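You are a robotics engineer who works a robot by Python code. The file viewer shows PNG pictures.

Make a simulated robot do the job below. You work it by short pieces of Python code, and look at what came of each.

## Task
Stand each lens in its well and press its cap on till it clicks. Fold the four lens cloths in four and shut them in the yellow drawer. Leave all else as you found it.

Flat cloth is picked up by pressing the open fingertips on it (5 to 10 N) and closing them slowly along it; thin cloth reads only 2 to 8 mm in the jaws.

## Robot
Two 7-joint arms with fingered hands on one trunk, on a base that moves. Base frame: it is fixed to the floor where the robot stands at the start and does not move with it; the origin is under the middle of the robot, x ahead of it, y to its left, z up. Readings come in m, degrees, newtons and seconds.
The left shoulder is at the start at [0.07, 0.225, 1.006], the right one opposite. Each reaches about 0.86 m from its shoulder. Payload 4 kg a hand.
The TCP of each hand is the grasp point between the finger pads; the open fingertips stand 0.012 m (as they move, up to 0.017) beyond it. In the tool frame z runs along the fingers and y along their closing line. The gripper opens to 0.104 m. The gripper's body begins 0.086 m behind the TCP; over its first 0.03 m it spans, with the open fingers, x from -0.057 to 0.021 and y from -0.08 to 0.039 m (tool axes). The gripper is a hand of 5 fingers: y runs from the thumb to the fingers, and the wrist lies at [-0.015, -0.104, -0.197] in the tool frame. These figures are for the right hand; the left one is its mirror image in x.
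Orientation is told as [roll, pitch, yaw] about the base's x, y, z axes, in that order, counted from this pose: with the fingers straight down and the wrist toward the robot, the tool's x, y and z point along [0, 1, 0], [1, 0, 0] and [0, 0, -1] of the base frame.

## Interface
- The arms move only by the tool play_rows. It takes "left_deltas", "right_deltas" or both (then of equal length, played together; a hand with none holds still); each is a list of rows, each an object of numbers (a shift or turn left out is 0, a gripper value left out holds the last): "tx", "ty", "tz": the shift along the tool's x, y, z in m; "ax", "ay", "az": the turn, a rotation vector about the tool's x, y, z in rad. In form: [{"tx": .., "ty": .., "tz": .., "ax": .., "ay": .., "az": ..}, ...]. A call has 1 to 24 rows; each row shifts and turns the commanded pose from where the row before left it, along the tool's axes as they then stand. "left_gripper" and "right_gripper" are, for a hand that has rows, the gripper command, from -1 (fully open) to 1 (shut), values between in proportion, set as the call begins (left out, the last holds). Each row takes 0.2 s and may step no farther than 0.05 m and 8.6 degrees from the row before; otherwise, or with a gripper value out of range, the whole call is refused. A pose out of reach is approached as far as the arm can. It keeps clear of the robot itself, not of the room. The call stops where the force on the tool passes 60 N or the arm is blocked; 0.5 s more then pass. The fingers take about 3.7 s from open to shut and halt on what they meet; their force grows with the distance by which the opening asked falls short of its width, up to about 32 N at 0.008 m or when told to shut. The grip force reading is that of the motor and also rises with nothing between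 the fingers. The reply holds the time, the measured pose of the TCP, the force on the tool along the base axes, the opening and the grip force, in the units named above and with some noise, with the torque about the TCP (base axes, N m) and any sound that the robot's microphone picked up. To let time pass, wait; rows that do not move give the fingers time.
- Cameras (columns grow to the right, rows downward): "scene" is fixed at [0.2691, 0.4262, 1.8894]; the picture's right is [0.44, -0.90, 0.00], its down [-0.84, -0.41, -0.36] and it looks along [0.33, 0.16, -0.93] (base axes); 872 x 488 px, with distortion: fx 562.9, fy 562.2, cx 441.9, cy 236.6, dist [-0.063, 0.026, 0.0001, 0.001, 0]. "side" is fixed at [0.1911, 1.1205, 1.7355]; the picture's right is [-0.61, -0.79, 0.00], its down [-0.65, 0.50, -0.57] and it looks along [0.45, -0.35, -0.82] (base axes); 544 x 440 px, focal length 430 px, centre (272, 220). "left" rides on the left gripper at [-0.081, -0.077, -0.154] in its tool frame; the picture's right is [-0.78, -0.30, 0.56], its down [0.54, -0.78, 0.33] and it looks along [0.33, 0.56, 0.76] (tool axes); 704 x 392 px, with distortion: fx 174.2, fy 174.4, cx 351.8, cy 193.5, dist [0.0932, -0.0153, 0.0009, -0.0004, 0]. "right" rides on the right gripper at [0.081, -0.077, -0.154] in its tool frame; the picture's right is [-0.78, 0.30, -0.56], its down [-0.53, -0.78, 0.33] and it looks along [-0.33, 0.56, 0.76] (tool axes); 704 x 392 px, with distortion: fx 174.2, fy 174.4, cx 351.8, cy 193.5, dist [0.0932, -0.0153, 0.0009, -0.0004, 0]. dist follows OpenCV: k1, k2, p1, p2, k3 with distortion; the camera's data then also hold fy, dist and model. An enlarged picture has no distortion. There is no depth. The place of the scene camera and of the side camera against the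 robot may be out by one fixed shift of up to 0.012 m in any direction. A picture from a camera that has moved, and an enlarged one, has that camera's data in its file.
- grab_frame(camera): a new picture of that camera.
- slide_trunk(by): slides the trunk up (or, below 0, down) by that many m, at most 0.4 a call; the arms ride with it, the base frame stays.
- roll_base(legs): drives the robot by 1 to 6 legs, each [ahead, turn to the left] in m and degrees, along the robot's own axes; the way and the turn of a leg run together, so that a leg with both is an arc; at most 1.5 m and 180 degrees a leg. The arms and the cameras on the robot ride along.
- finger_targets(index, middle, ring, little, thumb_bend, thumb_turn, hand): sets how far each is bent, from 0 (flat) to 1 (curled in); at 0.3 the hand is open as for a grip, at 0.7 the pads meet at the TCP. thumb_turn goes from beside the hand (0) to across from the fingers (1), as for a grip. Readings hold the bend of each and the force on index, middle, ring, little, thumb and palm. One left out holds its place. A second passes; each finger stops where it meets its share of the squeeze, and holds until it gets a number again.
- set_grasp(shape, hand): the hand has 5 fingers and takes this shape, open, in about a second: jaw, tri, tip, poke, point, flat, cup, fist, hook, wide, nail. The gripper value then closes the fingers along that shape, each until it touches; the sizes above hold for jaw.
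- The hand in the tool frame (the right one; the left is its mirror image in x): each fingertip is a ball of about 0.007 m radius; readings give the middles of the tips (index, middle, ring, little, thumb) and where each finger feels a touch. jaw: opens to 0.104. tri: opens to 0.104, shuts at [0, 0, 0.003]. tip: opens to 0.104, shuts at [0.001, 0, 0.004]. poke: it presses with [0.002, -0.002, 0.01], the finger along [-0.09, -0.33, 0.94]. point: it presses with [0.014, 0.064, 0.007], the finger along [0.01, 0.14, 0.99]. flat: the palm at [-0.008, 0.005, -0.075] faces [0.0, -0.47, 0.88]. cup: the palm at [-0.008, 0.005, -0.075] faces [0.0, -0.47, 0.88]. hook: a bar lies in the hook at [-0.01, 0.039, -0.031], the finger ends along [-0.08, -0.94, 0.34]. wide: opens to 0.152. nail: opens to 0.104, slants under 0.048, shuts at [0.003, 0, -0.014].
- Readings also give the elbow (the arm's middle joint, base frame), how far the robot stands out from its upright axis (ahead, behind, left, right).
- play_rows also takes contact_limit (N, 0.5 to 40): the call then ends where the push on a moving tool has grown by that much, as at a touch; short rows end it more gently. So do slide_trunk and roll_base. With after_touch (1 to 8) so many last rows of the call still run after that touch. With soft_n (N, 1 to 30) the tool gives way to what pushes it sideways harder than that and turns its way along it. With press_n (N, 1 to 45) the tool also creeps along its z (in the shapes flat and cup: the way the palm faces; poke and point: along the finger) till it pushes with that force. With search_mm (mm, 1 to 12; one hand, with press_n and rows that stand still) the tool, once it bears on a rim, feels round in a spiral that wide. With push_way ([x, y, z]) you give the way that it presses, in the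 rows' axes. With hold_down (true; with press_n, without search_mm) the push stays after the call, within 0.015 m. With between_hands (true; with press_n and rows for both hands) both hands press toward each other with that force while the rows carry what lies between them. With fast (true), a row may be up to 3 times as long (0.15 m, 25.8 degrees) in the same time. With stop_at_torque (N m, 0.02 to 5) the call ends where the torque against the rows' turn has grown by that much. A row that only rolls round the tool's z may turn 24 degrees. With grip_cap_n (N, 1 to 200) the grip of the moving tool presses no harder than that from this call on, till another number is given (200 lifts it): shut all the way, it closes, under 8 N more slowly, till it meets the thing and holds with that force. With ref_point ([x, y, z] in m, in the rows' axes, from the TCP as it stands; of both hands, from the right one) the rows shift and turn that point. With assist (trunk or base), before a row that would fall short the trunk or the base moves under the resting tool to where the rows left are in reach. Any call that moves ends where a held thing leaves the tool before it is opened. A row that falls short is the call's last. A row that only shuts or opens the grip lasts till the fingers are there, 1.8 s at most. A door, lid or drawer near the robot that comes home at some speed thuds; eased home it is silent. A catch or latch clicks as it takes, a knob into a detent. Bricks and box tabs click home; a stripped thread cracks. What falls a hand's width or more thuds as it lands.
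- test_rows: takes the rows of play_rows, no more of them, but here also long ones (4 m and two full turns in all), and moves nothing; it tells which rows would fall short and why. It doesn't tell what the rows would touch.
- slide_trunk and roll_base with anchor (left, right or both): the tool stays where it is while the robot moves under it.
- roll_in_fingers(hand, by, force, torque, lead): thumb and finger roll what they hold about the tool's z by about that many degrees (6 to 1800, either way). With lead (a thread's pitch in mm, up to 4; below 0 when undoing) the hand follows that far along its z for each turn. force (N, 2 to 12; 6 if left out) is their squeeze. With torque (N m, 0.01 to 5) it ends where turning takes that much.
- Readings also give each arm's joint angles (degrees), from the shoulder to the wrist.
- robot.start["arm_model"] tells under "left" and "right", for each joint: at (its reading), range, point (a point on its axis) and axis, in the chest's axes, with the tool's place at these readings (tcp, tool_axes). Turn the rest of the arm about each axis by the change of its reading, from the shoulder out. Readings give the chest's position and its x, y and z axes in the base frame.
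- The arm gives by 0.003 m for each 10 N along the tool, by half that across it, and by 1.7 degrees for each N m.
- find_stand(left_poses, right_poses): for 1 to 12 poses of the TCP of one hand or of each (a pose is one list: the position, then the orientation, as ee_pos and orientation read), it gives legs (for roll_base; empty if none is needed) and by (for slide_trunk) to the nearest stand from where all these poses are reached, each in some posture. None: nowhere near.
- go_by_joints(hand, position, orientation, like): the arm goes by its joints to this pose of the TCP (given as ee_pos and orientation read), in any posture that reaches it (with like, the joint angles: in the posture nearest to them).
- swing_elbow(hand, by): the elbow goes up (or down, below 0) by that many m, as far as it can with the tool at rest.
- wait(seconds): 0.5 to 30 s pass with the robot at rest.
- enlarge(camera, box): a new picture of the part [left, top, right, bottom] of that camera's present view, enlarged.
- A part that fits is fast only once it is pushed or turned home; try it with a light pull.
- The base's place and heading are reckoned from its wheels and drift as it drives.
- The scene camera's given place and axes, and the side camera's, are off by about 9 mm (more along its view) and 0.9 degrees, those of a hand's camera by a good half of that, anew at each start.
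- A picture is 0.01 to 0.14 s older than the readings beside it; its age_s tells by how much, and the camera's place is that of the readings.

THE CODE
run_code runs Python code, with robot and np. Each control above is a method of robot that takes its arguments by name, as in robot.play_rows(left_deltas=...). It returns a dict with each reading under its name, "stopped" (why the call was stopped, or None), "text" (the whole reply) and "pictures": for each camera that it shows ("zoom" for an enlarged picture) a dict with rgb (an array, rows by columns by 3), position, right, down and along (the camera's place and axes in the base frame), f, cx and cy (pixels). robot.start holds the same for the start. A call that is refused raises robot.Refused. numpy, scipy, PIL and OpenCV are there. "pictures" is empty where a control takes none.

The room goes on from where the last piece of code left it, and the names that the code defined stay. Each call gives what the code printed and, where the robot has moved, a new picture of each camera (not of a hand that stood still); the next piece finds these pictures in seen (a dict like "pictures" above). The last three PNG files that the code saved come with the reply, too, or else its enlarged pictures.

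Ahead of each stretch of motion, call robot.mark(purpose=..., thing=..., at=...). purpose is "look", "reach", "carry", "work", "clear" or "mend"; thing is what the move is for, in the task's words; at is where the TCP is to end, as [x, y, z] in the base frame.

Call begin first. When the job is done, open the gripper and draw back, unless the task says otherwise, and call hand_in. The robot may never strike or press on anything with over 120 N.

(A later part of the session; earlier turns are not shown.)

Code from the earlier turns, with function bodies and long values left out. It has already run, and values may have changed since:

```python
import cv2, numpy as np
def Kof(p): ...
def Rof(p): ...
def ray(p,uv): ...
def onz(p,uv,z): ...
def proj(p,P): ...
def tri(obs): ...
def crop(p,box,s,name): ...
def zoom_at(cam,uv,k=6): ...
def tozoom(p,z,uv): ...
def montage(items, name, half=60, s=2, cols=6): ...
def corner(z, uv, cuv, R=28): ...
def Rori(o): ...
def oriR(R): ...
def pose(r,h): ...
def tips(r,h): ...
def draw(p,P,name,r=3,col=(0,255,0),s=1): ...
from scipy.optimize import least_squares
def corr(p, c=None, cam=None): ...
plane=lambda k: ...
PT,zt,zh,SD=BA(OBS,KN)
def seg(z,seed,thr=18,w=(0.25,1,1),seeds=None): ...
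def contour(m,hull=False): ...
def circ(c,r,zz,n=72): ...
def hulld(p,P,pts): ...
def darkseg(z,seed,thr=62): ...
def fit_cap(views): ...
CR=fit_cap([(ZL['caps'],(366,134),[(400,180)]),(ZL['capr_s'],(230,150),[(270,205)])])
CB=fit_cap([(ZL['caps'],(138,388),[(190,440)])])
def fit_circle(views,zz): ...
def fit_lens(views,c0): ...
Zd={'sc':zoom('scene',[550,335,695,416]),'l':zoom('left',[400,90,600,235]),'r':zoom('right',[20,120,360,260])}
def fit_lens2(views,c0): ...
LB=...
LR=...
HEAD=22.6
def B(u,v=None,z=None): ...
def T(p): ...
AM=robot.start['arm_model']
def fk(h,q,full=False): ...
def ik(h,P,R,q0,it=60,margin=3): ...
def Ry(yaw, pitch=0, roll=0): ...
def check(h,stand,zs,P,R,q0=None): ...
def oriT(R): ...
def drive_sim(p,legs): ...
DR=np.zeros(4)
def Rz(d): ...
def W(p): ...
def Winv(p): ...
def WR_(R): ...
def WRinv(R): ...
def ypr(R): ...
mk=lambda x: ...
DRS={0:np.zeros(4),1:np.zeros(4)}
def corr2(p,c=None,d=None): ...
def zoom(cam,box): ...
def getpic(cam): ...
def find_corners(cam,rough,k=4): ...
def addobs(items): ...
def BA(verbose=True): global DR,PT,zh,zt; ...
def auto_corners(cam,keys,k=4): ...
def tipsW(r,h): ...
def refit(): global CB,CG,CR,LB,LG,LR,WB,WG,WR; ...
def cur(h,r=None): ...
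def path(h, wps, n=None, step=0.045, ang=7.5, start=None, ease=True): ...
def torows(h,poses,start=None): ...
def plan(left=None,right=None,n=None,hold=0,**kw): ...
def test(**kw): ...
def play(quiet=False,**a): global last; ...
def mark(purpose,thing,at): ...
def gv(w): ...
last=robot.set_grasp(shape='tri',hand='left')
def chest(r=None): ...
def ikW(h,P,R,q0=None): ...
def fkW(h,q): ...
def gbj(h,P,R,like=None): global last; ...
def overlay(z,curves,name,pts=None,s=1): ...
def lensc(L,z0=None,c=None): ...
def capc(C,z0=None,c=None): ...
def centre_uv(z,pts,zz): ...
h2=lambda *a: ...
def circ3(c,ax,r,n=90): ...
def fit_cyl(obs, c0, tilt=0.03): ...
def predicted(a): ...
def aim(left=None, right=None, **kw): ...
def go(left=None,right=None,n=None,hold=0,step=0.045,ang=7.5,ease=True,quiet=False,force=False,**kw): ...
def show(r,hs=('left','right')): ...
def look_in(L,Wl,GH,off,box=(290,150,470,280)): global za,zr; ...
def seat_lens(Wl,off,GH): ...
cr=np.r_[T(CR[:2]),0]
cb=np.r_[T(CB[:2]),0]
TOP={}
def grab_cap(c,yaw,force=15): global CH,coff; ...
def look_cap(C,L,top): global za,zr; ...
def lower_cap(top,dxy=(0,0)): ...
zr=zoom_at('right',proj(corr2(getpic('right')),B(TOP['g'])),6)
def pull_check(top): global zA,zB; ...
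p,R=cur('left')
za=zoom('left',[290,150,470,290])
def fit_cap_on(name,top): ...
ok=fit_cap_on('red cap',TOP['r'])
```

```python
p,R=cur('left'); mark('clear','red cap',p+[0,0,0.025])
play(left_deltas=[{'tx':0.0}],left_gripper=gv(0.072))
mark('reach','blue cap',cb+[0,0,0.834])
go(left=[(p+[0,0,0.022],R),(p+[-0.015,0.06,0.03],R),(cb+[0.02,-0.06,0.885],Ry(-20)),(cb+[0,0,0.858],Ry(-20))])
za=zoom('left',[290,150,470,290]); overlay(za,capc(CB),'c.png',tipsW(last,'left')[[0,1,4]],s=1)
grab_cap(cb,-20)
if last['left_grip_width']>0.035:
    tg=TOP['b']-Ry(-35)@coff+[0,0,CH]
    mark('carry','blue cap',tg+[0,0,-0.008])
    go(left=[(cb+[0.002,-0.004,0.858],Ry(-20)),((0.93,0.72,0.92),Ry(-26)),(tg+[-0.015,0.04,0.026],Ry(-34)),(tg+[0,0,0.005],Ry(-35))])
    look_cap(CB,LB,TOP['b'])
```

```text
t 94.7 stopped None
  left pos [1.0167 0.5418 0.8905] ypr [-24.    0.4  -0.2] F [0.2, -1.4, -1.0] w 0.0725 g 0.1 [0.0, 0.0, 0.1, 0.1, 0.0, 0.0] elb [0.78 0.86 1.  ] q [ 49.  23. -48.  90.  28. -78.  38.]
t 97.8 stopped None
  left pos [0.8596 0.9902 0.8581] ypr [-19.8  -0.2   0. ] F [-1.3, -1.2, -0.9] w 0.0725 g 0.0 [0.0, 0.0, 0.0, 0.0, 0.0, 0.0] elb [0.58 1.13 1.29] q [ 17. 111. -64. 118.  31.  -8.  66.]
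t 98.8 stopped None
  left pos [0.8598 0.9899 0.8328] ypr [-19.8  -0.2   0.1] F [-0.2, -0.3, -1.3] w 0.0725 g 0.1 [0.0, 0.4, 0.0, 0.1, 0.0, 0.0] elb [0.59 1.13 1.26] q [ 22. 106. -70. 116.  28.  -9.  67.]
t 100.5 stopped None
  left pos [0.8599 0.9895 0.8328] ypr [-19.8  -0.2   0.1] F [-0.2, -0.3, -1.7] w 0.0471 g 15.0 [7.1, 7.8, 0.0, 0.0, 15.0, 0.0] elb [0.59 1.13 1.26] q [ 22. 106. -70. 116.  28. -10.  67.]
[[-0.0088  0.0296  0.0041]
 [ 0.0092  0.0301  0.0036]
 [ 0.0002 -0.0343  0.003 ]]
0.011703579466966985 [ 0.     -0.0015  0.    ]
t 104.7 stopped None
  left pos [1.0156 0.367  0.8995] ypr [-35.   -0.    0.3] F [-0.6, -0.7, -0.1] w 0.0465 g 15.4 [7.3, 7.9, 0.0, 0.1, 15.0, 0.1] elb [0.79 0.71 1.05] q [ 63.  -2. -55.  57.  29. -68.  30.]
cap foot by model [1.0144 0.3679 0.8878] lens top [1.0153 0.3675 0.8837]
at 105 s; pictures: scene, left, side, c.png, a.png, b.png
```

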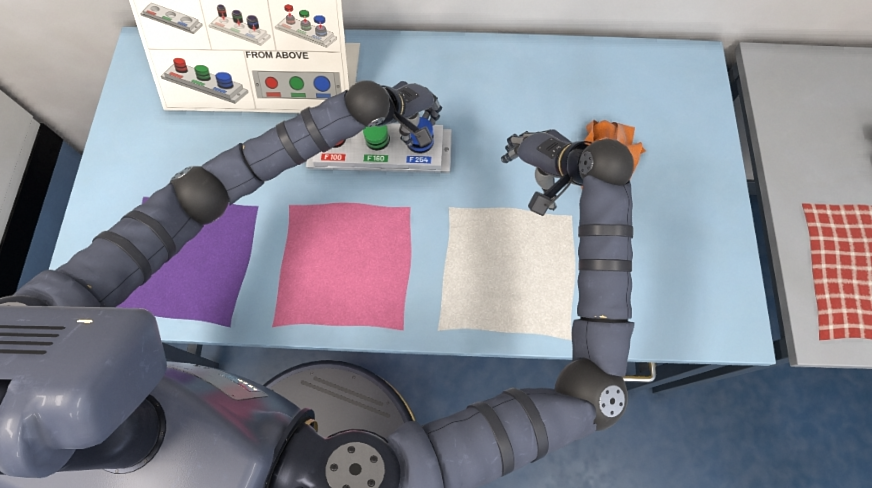

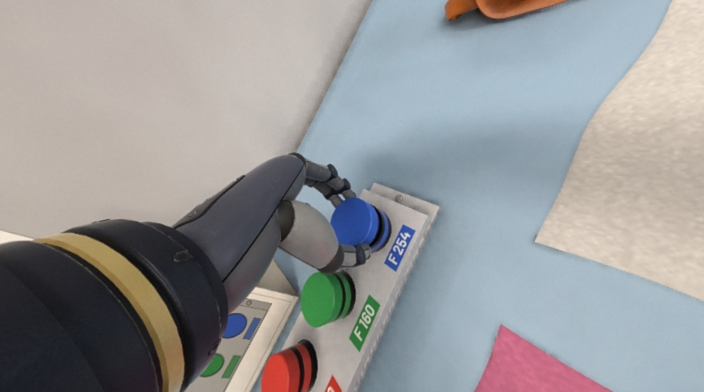

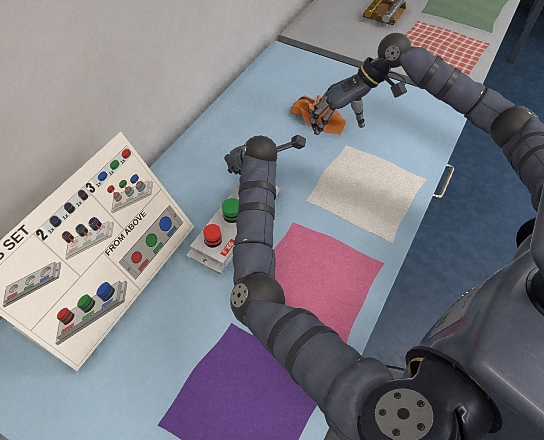

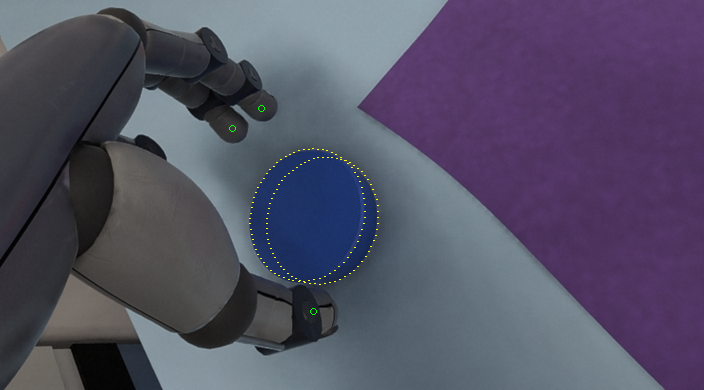

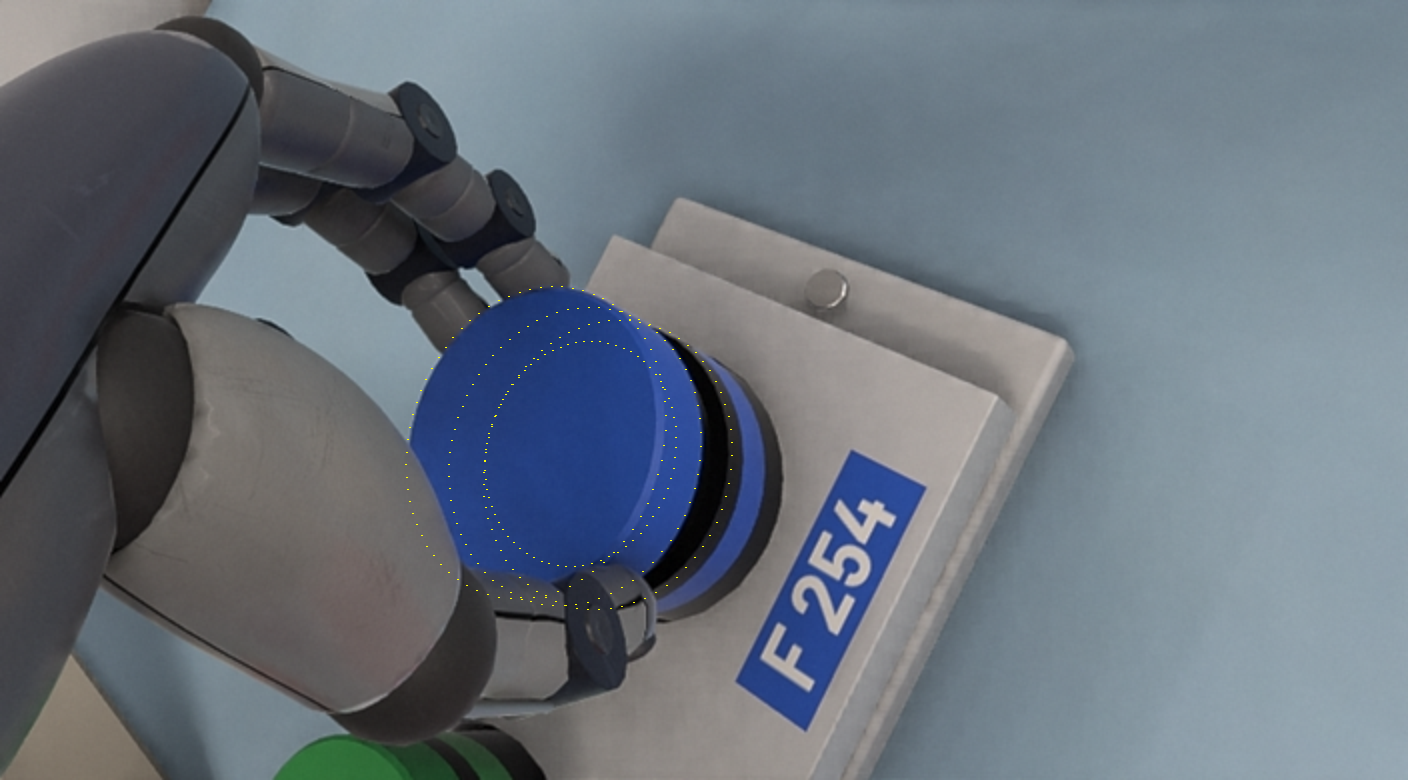

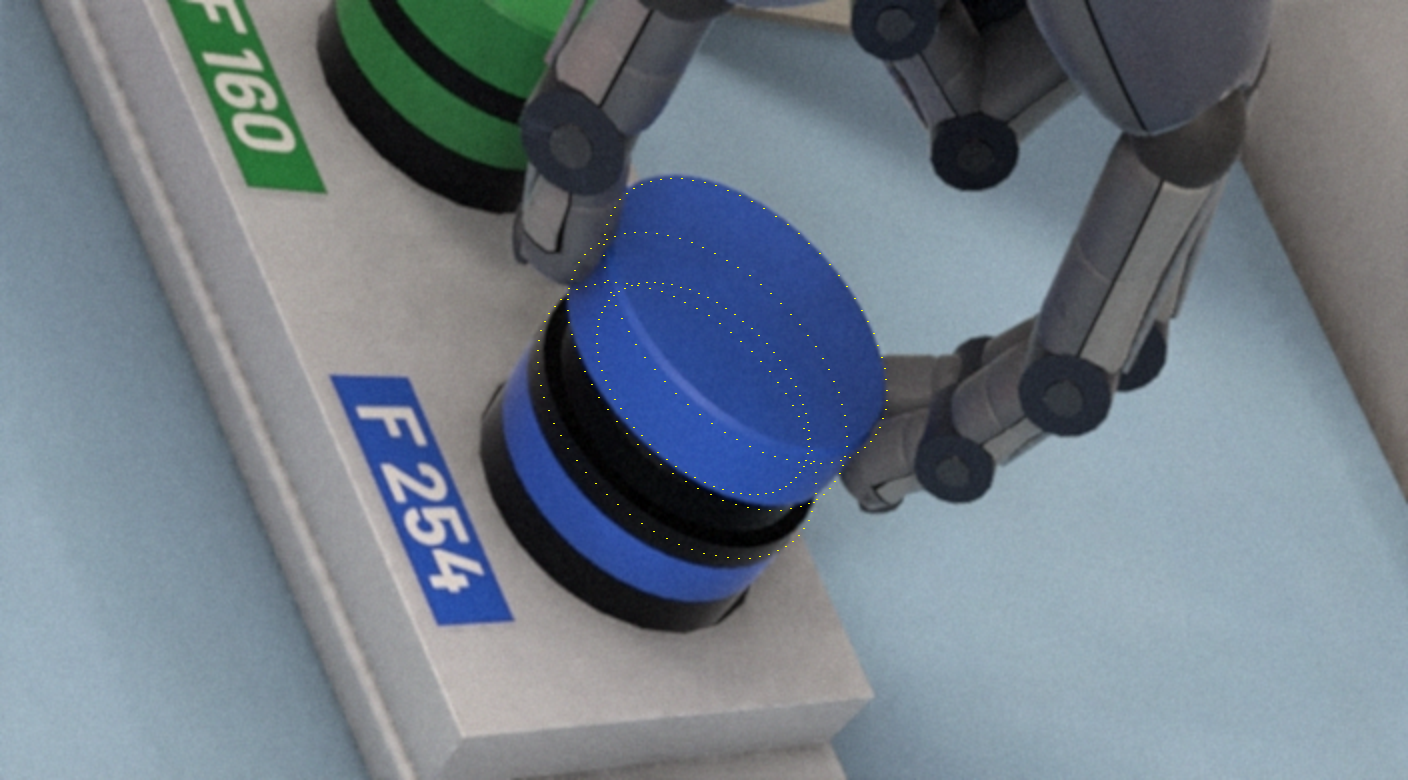

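```python
ok=fit_cap_on('blue cap',TOP['b']); print(ok)
```

```text
t 106.1 stopped None
  left pos [1.0172 0.3656 0.8883] ypr [-35.    0.4   0.2] F [-1.6, -0.6, 4.6] w 0.0465 g 14.5 [7.2, 8.0, 0.1, 0.1, 15.2, 0.0] elb [0.79 0.71 1.05] q [ 64.  -1. -59.  56.  31. -65.  32.]
cap foot below the lens top 0.0070600639168615364
t 107.5 stopped None
  left pos [1.0168 0.3651 0.886 ] ypr [-34.9   0.8   0.1] F [0.7, 0.6, 16.6] w 0.0428 g 28.1 [13.8, 16.1, 0.0, 0.0, 29.1, 0.1] elb [0.79 0.71 1.05] q [ 63.  -1. -59.  55.  31. -64.  32.]
  | heard: snap
depth 0.009360063916861505
t 108.4 stopped None
  left pos [1.0169 0.3649 0.8888] ypr [-34.9   0.1   0.2] F [-1.4, -2.3, -4.0] w 0.0418 g 28.6 [13.9, 14.7, 0.1, 0.1, 27.4, 0.0] elb [0.79 0.71 1.05] q [ 64.  -1. -58.  56.  31. -66.  31.]
True
at 108 s; pictures: scene, left, side, a.png
```

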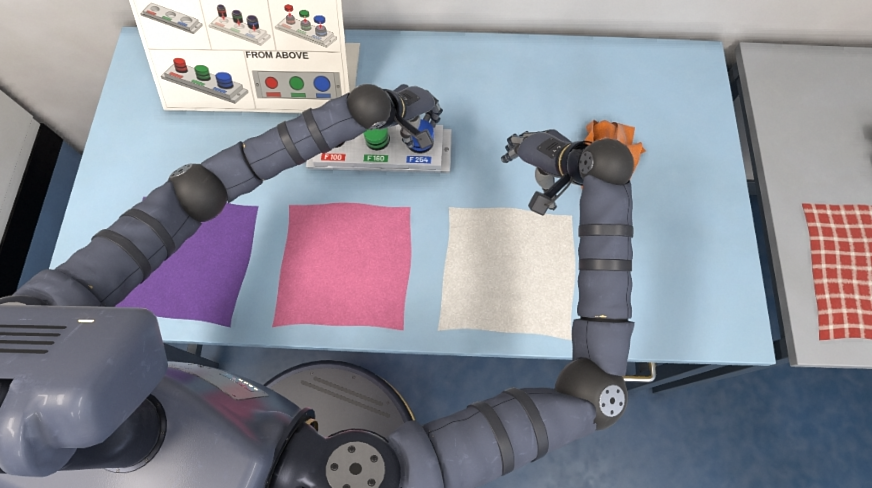

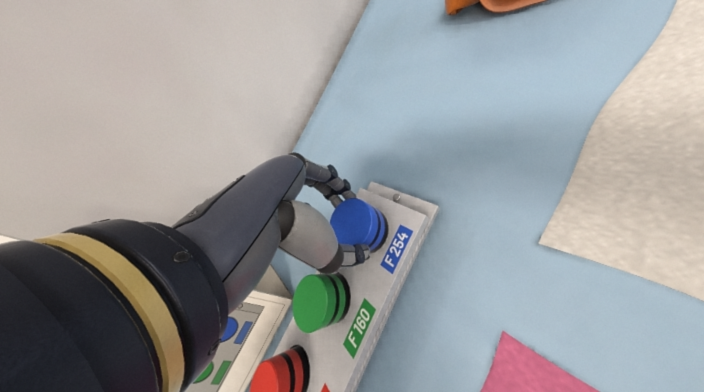

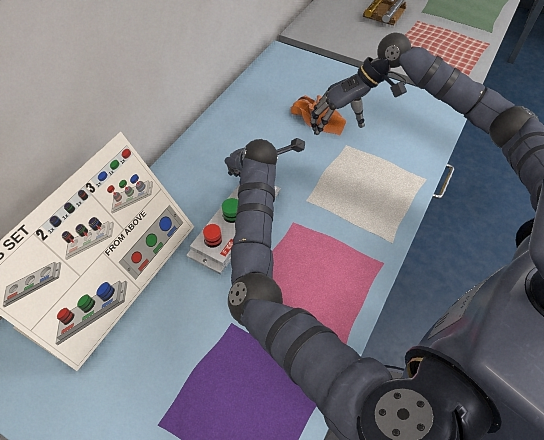

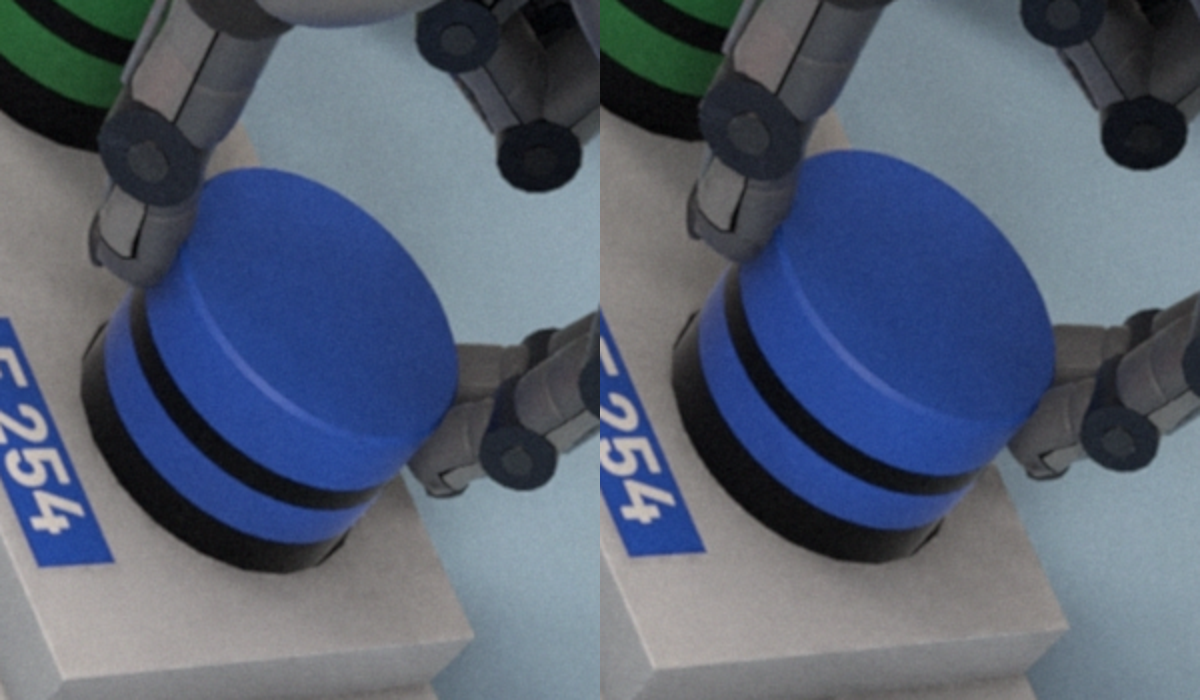

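```python
qn={'left':[45,40,-40,90,45,-75,20],'right':[45,40,-40,90,60,-75,-20]}
print(np.array(AM['right']['axis']).round(2))
def chk(stand,zs,items):
    print(stand,zs)
    for n,h,P,R in items:
        q,e,a,el=check(h,stand,zs,P,R,qn[h]); print('  ',n,h,q.round(),round(e,3),round(a,1),el.round(2))
def foldposes(vc): return [('pin','left',(.75,vc+.11,.835),Ry(-8)),('pin','right',(.75,vc-.11,.835),Ry(8)),('up','left',(.75,vc+.11,.98),Ry(-8)),('up','right',(.75,vc-.11,.98),Ry(8)),('lay','left',(.63,vc+.11,.845),Ry(-8,20)),('lay','right',(.63,vc-.11,.845),Ry(8,20)),('2nd','right',(.70,vc,.835),Ry(90))]
dr=[('handle','right',(.563,-.03,.724),Ry(0,45)),('pulled','right',(.28,-.03,.724),Ry(0,45)),('put','right',(.40,-.17,.72),Ry(0)),('put2','right',(.40,.05,.72),Ry(0))]
chk((0.22,0.52,10),1.19,foldposes(.825)+foldposes(.503)+dr)
chk((0.22,0.52,-25),1.19,foldposes(.185)+dr)
```

```text
[[ 0.   -1.   -0.  ]
 [-0.09  0.   -1.  ]
 [ 0.96 -0.27 -0.09]
 [ 0.01 -0.3   0.95]
 [ 0.17  0.94  0.29]
 [-0.76  0.31 -0.57]
 [ 0.6   0.   -0.8 ]]
(0.22, 0.52, 10) 1.19
   pin left [ 36.  51. -39.  91.  55. -57.   7.] 0.0 0.0 [0.34 1.02 1.02]
   pin right [ 53.  -1. -71.  79.  14. -87.  71.] 0.0 0.0 [0.59 0.38 1.  ]
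   up left [ 55.  58. -44.  98.  66. -71.  12.] 0.0 0.0 [0.36 1.05 1.09]
   up right [ 83.   2. -84.  86.  46. -92.  84.] 0.0 0.0 [0.65 0.38 1.15]
   lay left [-14.  76. -15. 118.  24. -19.  45.] 0.0 0.0 [0.19 1.07 1.1 ]
   lay right [ 15.  -9. -64. 101. -42. -89.  58.] 0.0 0.0 [0.41 0.4  0.88]
   2nd right [ 62. -10. -74.  55.  70. -55. -23.] 0.0 0.0 [0.6  0.43 1.04]
   pin left [ 47.  20. -65. 100.  24. -77.  49.] 0.0 0.0 [0.47 0.89 0.98]
   pin right [ 27.  47. -43. 119.  23. -78.  53.] 0.0 0.0 [0.49 0.1  0.99]
   up left [ 76.  24. -76. 107.  48. -83.  61.] 0.0 0.0 [0.53 0.92 1.12]
   up right [ 63.  57. -62. 126.  48. -87.  64.] 0.0 0.0 [0.55 0.08 1.11]
   lay left [ 12.  26. -56. 129. -15. -72.  47.] 0.0 0.0 [0.3  0.89 0.89]
   lay right [-16.  43. -31. 141. -21. -69.  58.] 0.011 1.4 [0.32 0.09 0.94]
   2nd right [ 41.  40. -53. 104.  76. -66. -34.] 0.0 0.0 [0.54 0.14 1.  ]
   handle right [-49.  32.  28.  74.   7.  44.  38.] 0.0 0.0 [0.17 0.1  1.  ]
   pulled right [ -50.   55.  -67.   52.  -91. -112.  169.] 0.015 22.1 [0.22 0.03 1.05]
   put right [-16.  89. -98.  63.  82.  61.  34.] 0.0 0.0 [ 0.38 -0.02  1.17]
   put2 right [  -5.   97. -100.  113.  -72.  -55.  164.] 0.0 0.0 [ 0.38 -0.01  1.21]
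(0.22, 0.52, -25) 1.19
   pin left [ 50.  12. -65.  89.  13. -94.  76.] 0.0 0.0 [0.63 0.63 0.98]
   pin right [ 49.  29. -45.  71.  54. -60.  -8.] 0.0 0.0 [0.34 0.06 1.01]
   up left [ 86.  17. -87.  96.  49. -95.  93.] 0.0 0.0 [0.7  0.63 1.17]
   up right [ 66.  34. -51.  79.  64. -72.   0.] 0.0 0.0 [0.35 0.02 1.09]
   lay left [ 11.  -7. -53. 105. -48. -92.  58.] 0.0 0.0 [0.42 0.61 0.87]
   lay right [ 16.  49. -27. 105.  57. -38.  -7.] 0.0 0.0 [0.16 0.03 0.98]
   2nd right [ 63.  21. -65.  54.  98. -85. -88.] 0.0 0.0 [0.41 0.08 1.06]
   handle right [  1.  14.  25.  71. 101. -53. -99.] 0.0 0.0 [0.17 0.2  0.87]
   pulled right [-24.  75. -53.  74.  54.  73.   8.] 0.0 0.0 [0.03 0.01 1.09]
   put right [  0.  59.  -7.  67.  95. -49. -58.] 0.0 0.0 [0.09 0.02 1.02]
   put2 right [-17.  76. -29. 113.  35. -21.  27.] 0.0 0.0 [0.05 0.   1.1 ]
at 108 s; pictures: none, as the robot has not moved
```

```python
def basepose():
    x,y,h=last['robot x, y, heading']; p=W([x,y,0]); return np.array([p[0],p[1],h+DR[3]-HEAD])
def rb(x,y,z):
    b=basepose(); return np.r_[b[:2],0]+Rz(b[2])@[x,y,0]+[0,0,z]
p,R=cur('left'); mark('clear','blue cap',rb(0.5,0.32,0.97))
play(left_deltas=[{'tx':0.0}],left_gripper=gv(0.072))
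hd=basepose()[2]
go(left=[(p+[0,0,0.03],R),(p+[-0.02,0.06,0.06],R),(rb(0.5,0.32,0.97),Ry(hd-18))],right=[(rb(0.26,-0.53,0.98),Ry(hd-15,20))],right_gripper=gv(0.05),left_gripper=gv(0.05))
b0=basepose(); print(b0)
mk=lambda x:[[-0.02,x[0]],[x[1],x[2]]]
s=least_squares(lambda x:(drive_sim(b0,mk(x))-[0.22,0.52,10])*[1,1,.01],[60,-.17,-30]); legs=[[round(float(a),4),round(float(b),2)] for a,b in mk(s.x)]; print(legs)
zz=zoom('scene',[300,105,460,175])
```

```text
t 110.0 stopped None
  left pos [1.0167 0.3653 0.8906] ypr [-34.9   0.2   0.2] F [0.1, -1.2, -2.2] w 0.0719 g 0.0 [0.1, 0.1, 0.0, 0.1, 0.0, 0.1] elb [0.79 0.71 1.05] q [ 64.  -1. -58.  56.  31. -66.  31.]
t 112.9 stopped None
  left pos [0.9464 0.7835 0.9705] ypr [-35.4   0.2  -0.2] F [-0.5, -1.2, -1.7] w 0.048 g 0.0 [0.1, 0.0, 0.0, 0.1, 0.1, 0.1] elb [0.68 1.09 1.11] q [ 34.  72. -31. 118.  67. -66.  20.]
  right pos [0.4648 0.0428 0.9798] ypr [-32.1  20.1   0.2] F [0.6, 0.2, -0.8] w 0.0499 g 0.0 [0.1, 0.0, 0.1, 0.0, 0.0, 0.0] elb [0.08 0.26 1.27] q [  71.  144. -102.  134.   51.   -7.   36.]
[  0.374    0.6265 -17.2464]
[[-0.02, 79.23], [-0.1751, -51.98]]
at 113 s; pictures: scene, right, left, side, 272_zoom.png
```

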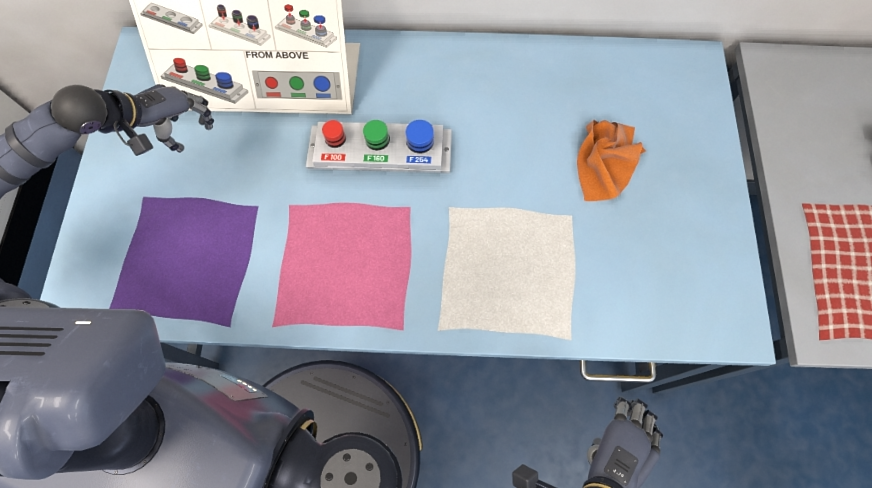

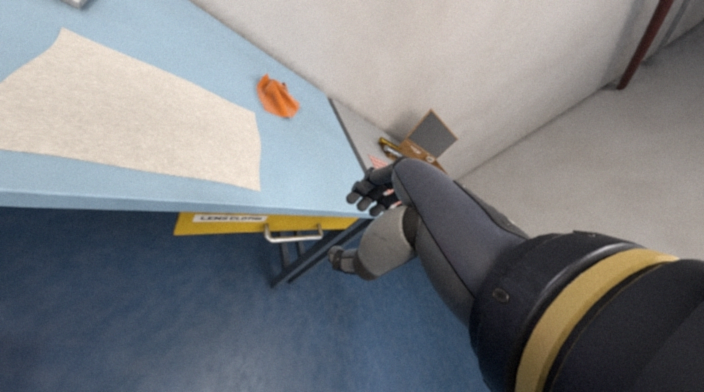

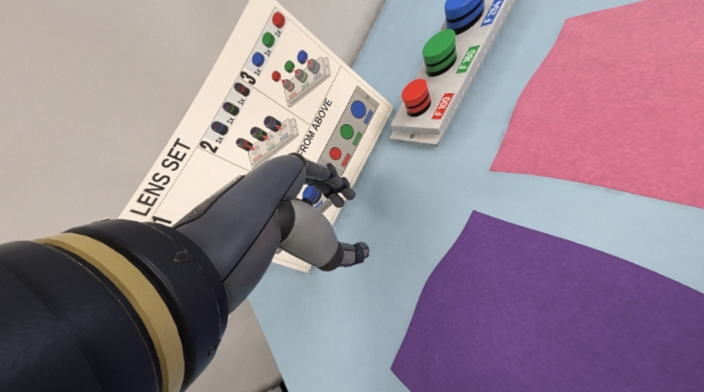

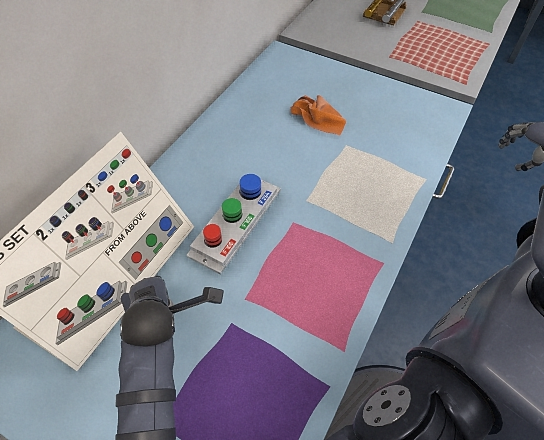

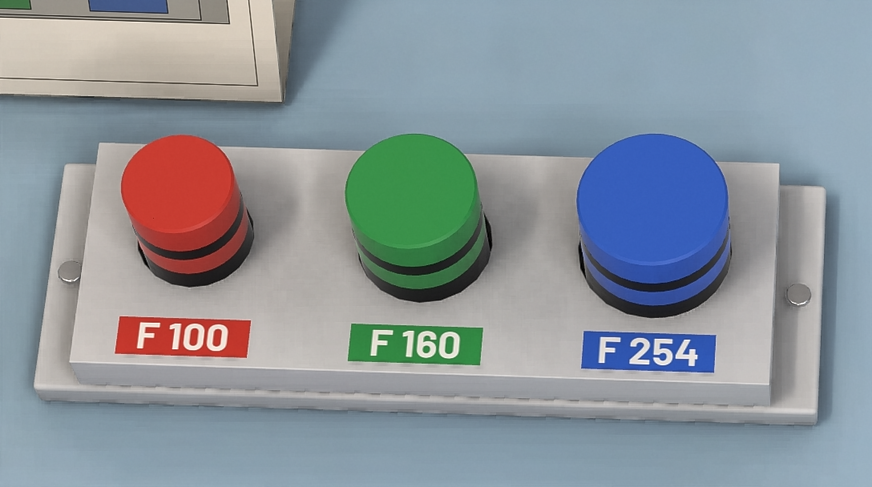

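```python
mk=lambda x:[[0.0,x[0]],[x[1],0.0],[0.0,x[2]]]
s=least_squares(lambda x:(drive_sim(b0,mk(x))-[0.22,0.52,10])*[1,1,.01],[50,-.18,-24]); legs=[[round(float(a),4),round(float(b),2)] for a,b in mk(s.x)]; print(legs)
mark('reach','yellow drawer',(0.563,-0.03,0.724))
last=robot.roll_base(legs=legs); show(last); EP=3; DRS[3]=DRS[2].copy(); DR=DRS[3]; print(basepose())
items=auto_corners('left',['uFL','uFR','uNR','uNL','pFL','pFR','pNL','pNR'])+auto_corners('right',['pFL','pFR','pNR','wNL','wFL','wFR','wNR'])
montage(items,'m.png',half=40,s=2,cols=7)
```

```text
[[0.0, 51.91], [-0.1872, 0.0], [0.0, -24.66]]
t 118.1 stopped None
  left pos [0.6542 0.9251 0.9704] ypr [-7.6  0.1 -0.2] F [-0.6, 0.4, -1.0] w 0.048 g 0.1 [0.0, 0.0, 0.0, 0.0, 0.0, 0.1] elb [0.27 1.07 1.11] q [ 34.  72. -31. 118.  67. -66.  20.]
  right pos [0.5737 0.0454 0.9795] ypr [-4.6 20.1  0.1] F [0.2, 0.6, -0.9] w 0.0499 g 0.1 [0.1, 0.0, 0.0, 0.0, 0.0, 0.0] elb [0.13 0.06 1.27] q [  72.  144. -102.  135.   51.   -8.   37.]
[ 0.2251  0.5162 10.1536]
at 118 s; pictures: scene, right, left, side, m.png
```

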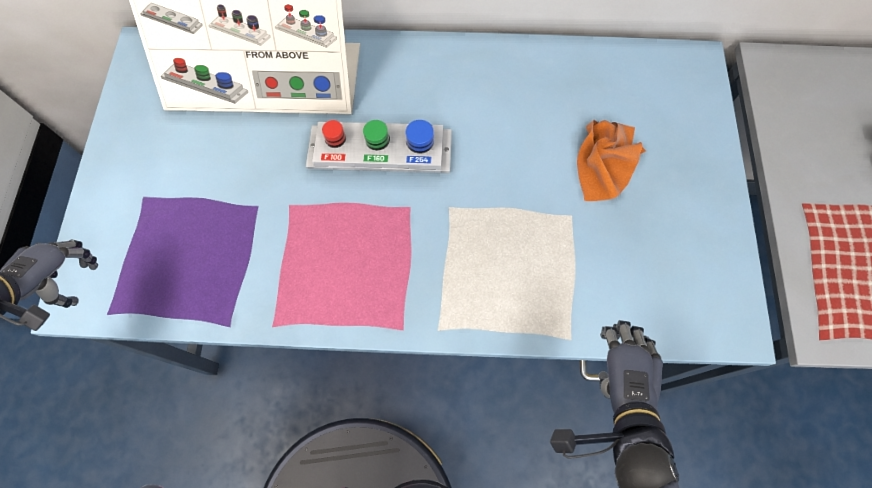

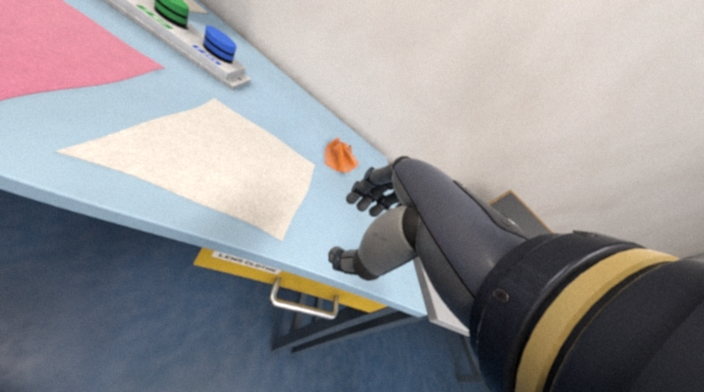

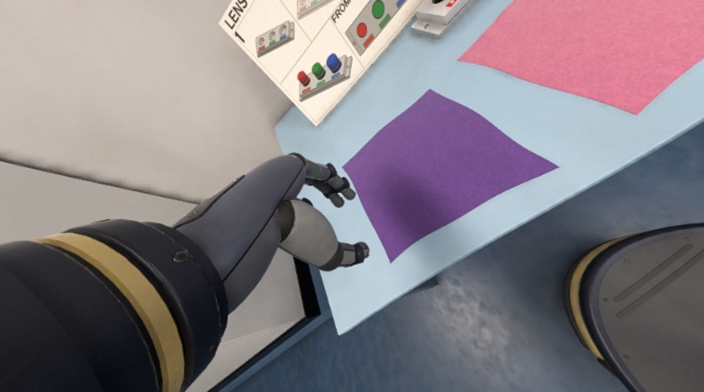

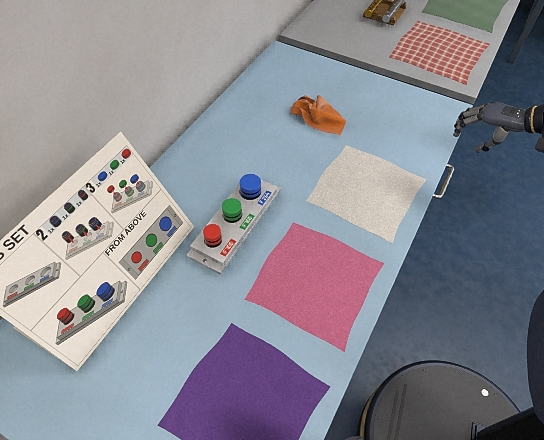

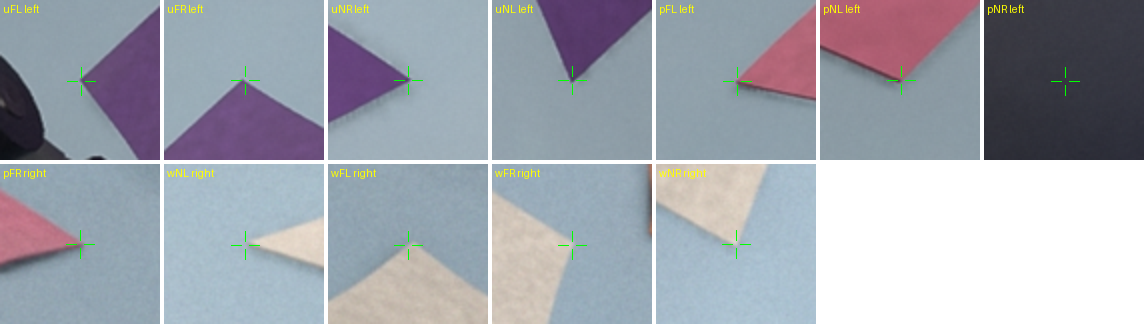

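```python
addobs([it for it in items if not it[2].startswith('pNR')]); BA(); ZT_=zt-0.0013; print(basepose(),ZT_)
zd=zoom('right',[180,235,400,335])
# bar: line along v; fit u,z from its centre line in three views
views=[(Zd['sc'],[(260,254),(420,260),(570,266)]),(Zd['l'],[(335,221),(380,168),(425,113)]),(Zd['r'],[(150,218),(270,231),(380,243)])]
def res(x):
    r=[]
    for z,pts in views:
        a,b=proj(corr2(z),B(np.array([[x[0],0.0,x[1]],[x[0],-0.1,x[1]]]))); d=(b-a)/np.linalg.norm(b-a)
        r+=[(np.array(q)-a)@[-d[1],d[0]] for q in pts]
    return r
s=least_squares(res,[0.563,0.724],x_scale=.001); print(s.x,s.fun); BAR=s.x
overlay(zd,[B(np.c_[np.full(40,BAR[0]),np.linspace(0.015,-0.115,40),np.full(40,BAR[1])])],'a.png',s=2)
for yaw,pitch in ((0,40),(0,30),(-10,40)):
    R=Ry(yaw,pitch); g=np.array([BAR[0],-0.035,BAR[1]])-R@[0,0,-0.002]
    a=plan(right=[((0.50,0.0,0.88),Ry(yaw,30)),(g-R[:,2]*0.07,R),(g,R),(g+[-0.28,0,0],R)]); print(yaw,pitch,len(a['right_deltas']),robot.test_rows(**a)['text'].split('\n')[0])
```

```text
rms 0.550192624054952 [('knleft', -2.4)]
scene [-0.0014 -0.0002  0.0234  0.0088  0.     -0.016 ] [0.0021 0.003  0.001  0.0027 0.0017 0.0018]
side [-0.0029  0.0024 -0.0101 -0.0081  0.0023  0.0018] [0.0028 0.0022 0.0012 0.0019 0.0023 0.002 ]
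left [ 0.0014  0.0034 -0.0041  0.0013 -0.007  -0.0016] [0.0004 0.0005 0.0007 0.0015 0.0012 0.0008]
right [ 0.0025  0.0018 -0.0007 -0.0005 -0.0028  0.0029] [0.0007 0.0007 0.0008 0.0017 0.0021 0.0013]
zt 0.8220885440987714 0.0007821605395400181 zh 0.8513863467042384 {0: array([0., 0., 0., 0.]), 1: array([0.0145, 0.0056, 0.0005, 0.3499]), 2: array([ 0.0165,  0.0059, -0.0002,  0.3226]), 3: array([ 0.0098,  0.0051,  0.0006, -0.0258])}
[0.2219 0.5173 9.7742] 0.8207885440987714
[0.5634 0.73  ] [ 0.5461 -0.1233 -0.3761 -0.3704  0.2306 -0.4496  1.3331 -0.0038 -1.1467]
0 40 15 right hand would fall short: row 7, 8, 9, 10, 11, 12, 13, 14, 15 (row 7: joint 2, 3 at its end (1 is at the shoulder); short by 0.016 m and 0.0 degrees; another posture of the arm reaches the last pose; with assist the robot looks for a place from which the rows are in reach)
0 30 15 every row is in reach
-10 40 15 right hand would fall short: row 6, 7, 8, 9, 10, 11, 14 (row 6: joint 3, 7 at its end (1 is at the shoulder); short by 0.028 m and 2.0 degrees; another posture of the arm reaches the last pose; with assist the robot looks for a place from which the rows are in reach)
at 118 s; pictures: scene, side, a.png
```

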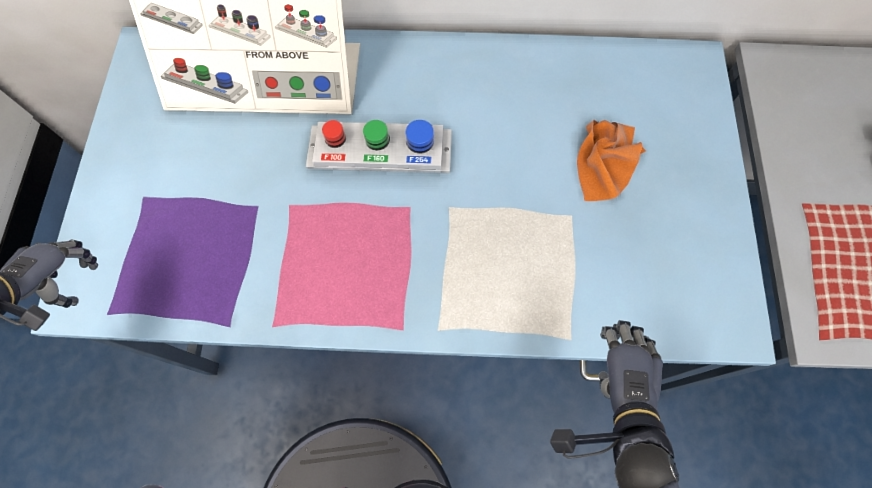

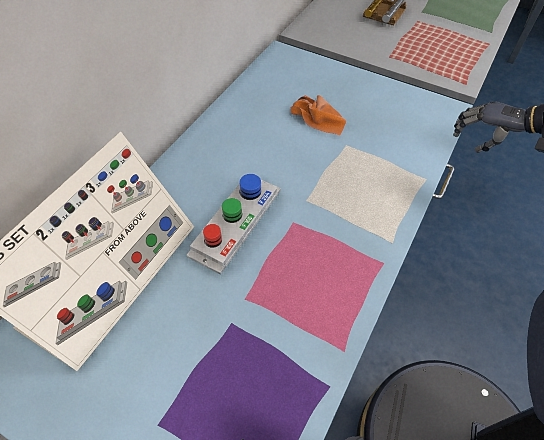

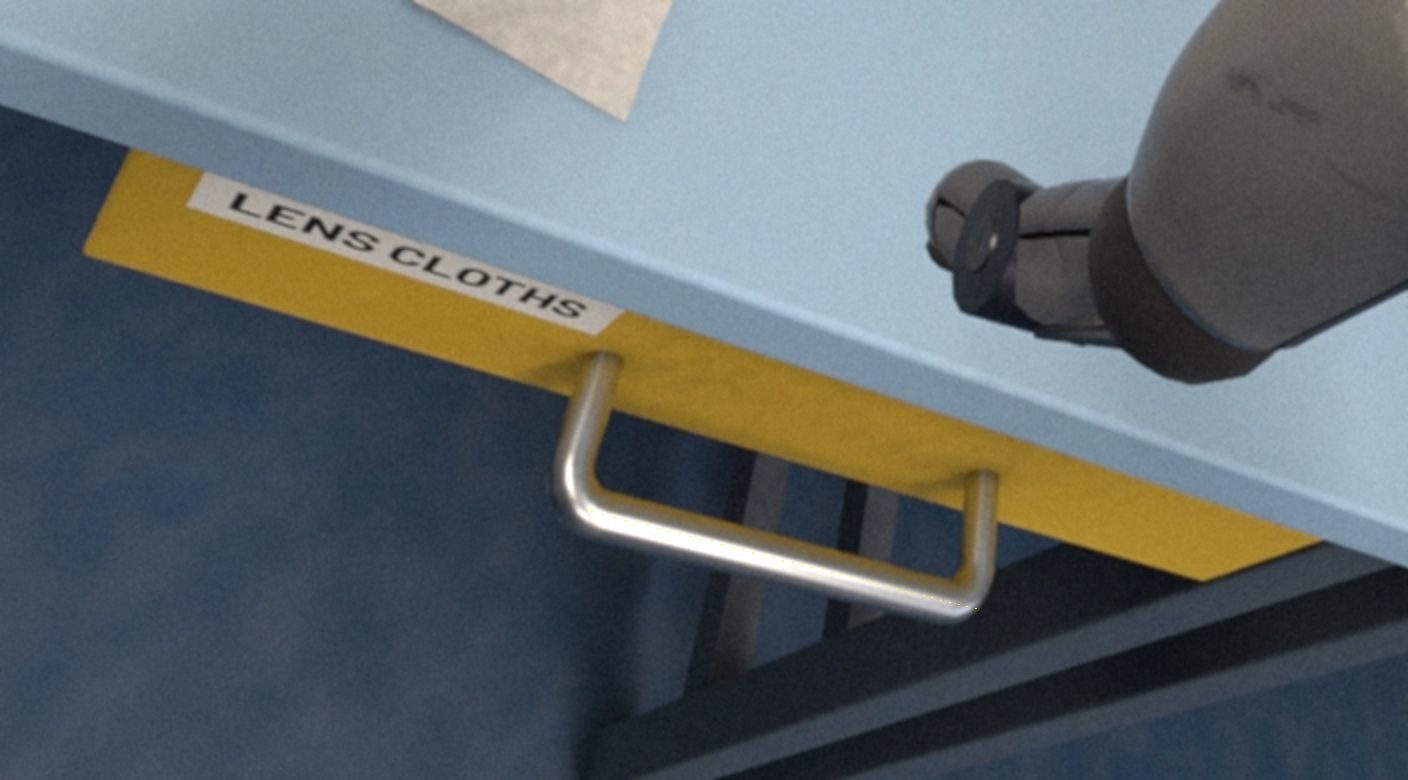

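```python
pl=np.array([1.0156,0.367,0.8995]); Rl=Ry(-35); pz=corr2(zr)
for nm,uv,xx in (('DIP',(955,467),-0.018),('PIP',(1063,394),-0.019),('MCP',(1195,150),-0.015),('thIP',(572,143),-0.011)):
    v=Rl.T@T(ray(pz,h2(*uv))); o=Rl.T@(T(pz['position'])-pl); print(nm,o+v*(xx-o[0])/v[0])
def swivel_scan(h,P,R,n=40,seed=0):
    rng=np.random.default_rng(seed); rg=np.array(AM[h]['range']); out=[]; c,Rc=chest()
    for i in range(n):
        q0=rng.uniform(rg[:,0]*0.8,rg[:,1]*0.8); q,e,a=ik(h,Rc.T@(P-c),Rc.T@R,q0,it=40)
        if e<1e-3 and a<0.5: out.append((np.minimum(q-rg[:,0],rg[:,1]-q).min(),q,Rc@fk(h,q,True)[2][3]+c))
    return sorted(out,key=lambda x:-x[0])
R=Ry(0,42); g=np.array([BAR[0],-0.03,BAR[1]])
seen_=[]
for m,q,el in swivel_scan('right',g,R):
    if any(np.abs(q-s_).max()<20 for s_ in seen_): continue
    seen_.append(q); qq=q; errs=[]
    for d in np.arange(0.04,0.3,0.04):
        qq,e,a,el2=ikW('right',g-[d,0,0],R,qq); errs.append(round(e,3))
    print(round(m),q.round(),el.round(2),'->',qq.round(),el2.round(2),max(errs))
```

```text
DIP [-0.018   0.0357 -0.0121]
PIP [-0.019   0.0403 -0.0361]
MCP [-0.015   0.0305 -0.0793]
thIP [-0.011  -0.043  -0.0201]
34 [-27.  11.  63.  77. -64.  56.  79.] [0.2  0.21 0.9 ] -> [-44.   5.  80.  56. -51.  90.  63.] [0.11 0.22 0.96] 0.0
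31 [-20.   8.  71.  77. 105. -64. -98.] [0.23 0.23 0.89] -> [ -36.    5.   94.   56.  115.  -96. -113.] [0.14 0.23 0.93] 0.0
29 [-13.   6.  81.  77. -85.  71.  84.] [0.27 0.25 0.87] -> [-44.   5.  80.  56. -51.  90.  63.] [0.11 0.22 0.96] 0.0
28 [  2.   6.  98.  77.  76. -87. -97.] [0.34 0.26 0.87] -> [ -36.    5.   94.   56.  115.  -96. -113.] [0.14 0.23 0.93] 0.0
26 [-40.  20.  45.  77. -33.  43.  64.] [0.16 0.15 0.95] -> [-44.   5.  80.  56. -51.  90.  63.] [0.11 0.22 0.96] 0.0
19 [151. 102. 120.  77.  93.  78.   3.] [ 0.35 -0.01  1.12] -> [128. 123. 116.  56.  88. 109.   9.] [0.23 0.02 1.07] 0.0
16 [-50.  73. -30.  77.  84.  71.   3.] [ 0.31 -0.01  1.11] -> [-53.  57. -63.  56.  87. 109.   9.] [0.23 0.02 1.07] 0.0
12 [-54.  39.  22.  77.  23.  41.  29.] [0.17 0.07 1.03] -> [-44.   5.  80.  56. -51.  90.  63.] [0.11 0.22 0.96] 0.0
11 [ -55.   41.   19.   77. -152.  -42. -154.] [0.18 0.06 1.04] -> [ -63.   36.    2.   58. -141.  -84. -159.] [0.13 0.08 1.05] 0.082
7 [-59.  53.   6.  77.  52.  50.  12.] [0.21 0.02 1.08] -> [-44.   5.  80.  56. -51.  90.  63.] [0.11 0.22 0.96] 0.0
at 118 s; pictures: none, as the robot has not moved
```

```python
R=Ry(0,45); g=np.array([BAR[0],-0.03,BAR[1]]); pre=g-R[:,2]*0.08
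for via in ([((0.50,0.0,0.88),Ry(0,30))],[((0.54,-0.06,0.90),Ry(0,45))],[((0.52,-0.03,0.86),Ry(0,20))],[((0.50,0.04,0.9),Ry(10,45))]):
    a=plan(right=via+[(pre,R),(g,R),(g+[-0.28,0,0],R)]); print(len(a['right_deltas']),robot.test_rows(**a)['text'].split('\n')[0][:200])
def sim_joint(h,q1):
    q0=np.array(last[h+'_joint angles']); sx=1 if h=='right' else -1
    for s in np.linspace(0,1,9):
        p,R_,pts=fkW(h,q0+(q1-q0)*s); print('   tcp',p.round(3),'fing',(p+R_@[0,0.05,-0.02]).round(2),'cam',(p+R_@[sx*0.081,-0.077,-0.154]).round(2),'elbow',pts[3].round(2))
for q0 in ([-20,8,71,77,105,-64,-98],[-40,20,45,77,-33,43,64]):
    q,e,a,el=ikW('right',pre,R,q0); print(q.round(),e,el); sim_joint('right',q)
```

```text
15 right hand would fall short: row 6, 7, 8, 9, 10, 11, 12, 13, 14, 15 (row 6: joint 2, 3 at its end (1 is at the shoulder); short by 0.011 m and 2.0 degrees; another posture of the arm reaches the last 
16 right hand would fall short: row 7, 8, 9, 10, 11, 12, 13, 14, 15, 16 (row 7: joint 2, 3 at its end (1 is at the shoulder); short by 0.007 m and 0.0 degrees; another posture of the arm reaches the last
16 right hand would fall short: row 8, 9, 10, 11, 12, 13, 14, 15, 16 (row 8: joint 2, 3 at its end (1 is at the shoulder); short by 0.029 m and 2.0 degrees; another posture of the arm reaches the last po
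17 right hand would fall short: row 8, 9, 10, 11, 12, 13, 14, 15, 16, 17 (row 8: joint 2, 3 at its end (1 is at the shoulder); short by 0.019 m and 1.0 degrees; another posture of the arm reaches the las
[-21.   3.  84.  86. 104. -74. -91.] 4.126162952233366e-16 [0.2189 0.2545 0.8861]
   tcp [0.567 0.044 0.98 ] fing [0.61 0.04 1.02] cam [0.45 0.14 1.1 ] elbow [0.12 0.06 1.27]
   tcp [0.674 0.059 1.025] fing [0.71 0.08 1.06] cam [0.53 0.14 1.11] elbow [0.22 0.01 1.28]
   tcp [0.771 0.133 1.061] fing [0.8  0.17 1.09] cam [0.6  0.19 1.13] elbow [ 0.32 -0.01  1.26]
   tcp [0.832 0.215 1.092] fing [0.85 0.26 1.12] cam [0.65 0.23 1.15] elbow [ 0.4  -0.01  1.2 ]
   tcp [0.861 0.25  1.113] fing [0.87 0.29 1.15] cam [0.68 0.24 1.16] elbow [0.44 0.01 1.11]
   tcp [0.866 0.215 1.099] fing [0.88 0.25 1.14] cam [0.68 0.2  1.13] elbow [0.44 0.05 1.02]
   tcp [0.831 0.127 1.026] fing [0.84 0.15 1.07] cam [0.64 0.12 1.06] elbow [0.39 0.1  0.94]
   tcp [0.719 0.028 0.903] fing [0.74 0.04 0.95] cam [0.53 0.06 0.94] elbow [0.31 0.17 0.89]
   tcp [ 0.507 -0.03   0.787] fing [ 0.53 -0.03  0.84] cam [0.34 0.05 0.84] elbow [0.22 0.25 0.89]
[-37.   7.  67.  86. -56.  59.  82.] 8.087309868639295e-16 [0.1517 0.2207 0.9276]
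   tcp [0.567 0.044 0.98 ] fing [0.61 0.04 1.02] cam [0.45 0.14 1.1 ] elbow [0.12 0.06 1.27]
   tcp [0.684 0.099 1.04 ] fing [0.71 0.12 1.08] cam [0.52 0.15 1.12] elbow [0.22 0.01 1.29]
   tcp [0.763 0.215 1.078] fing [0.77 0.24 1.12] cam [0.58 0.19 1.12] elbow [ 0.32 -0.01  1.27]
   tcp [0.793 0.318 1.111] fing [0.79 0.34 1.16] cam [0.62 0.24 1.12] elbow [ 0.4  -0.01  1.2 ]
   tcp [0.807 0.355 1.139] fing [0.79 0.37 1.19] cam [0.65 0.26 1.11] elbow [0.43 0.01 1.11]
   tcp [0.82  0.311 1.131] fing [0.8  0.32 1.18] cam [0.66 0.23 1.07] elbow [0.41 0.04 1.02]
   tcp [0.81  0.203 1.056] fing [0.8  0.21 1.11] cam [0.63 0.17 1.  ] elbow [0.34 0.09 0.95]
   tcp [0.721 0.071 0.921] fing [0.72 0.08 0.97] cam [0.53 0.09 0.91] elbow [0.25 0.15 0.92]
   tcp [ 0.507 -0.03   0.787] fing [ 0.53 -0.03  0.84] cam [0.34 0.05 0.84] elbow [0.15 0.22 0.93]
at 118 s; pictures: scene, side
```

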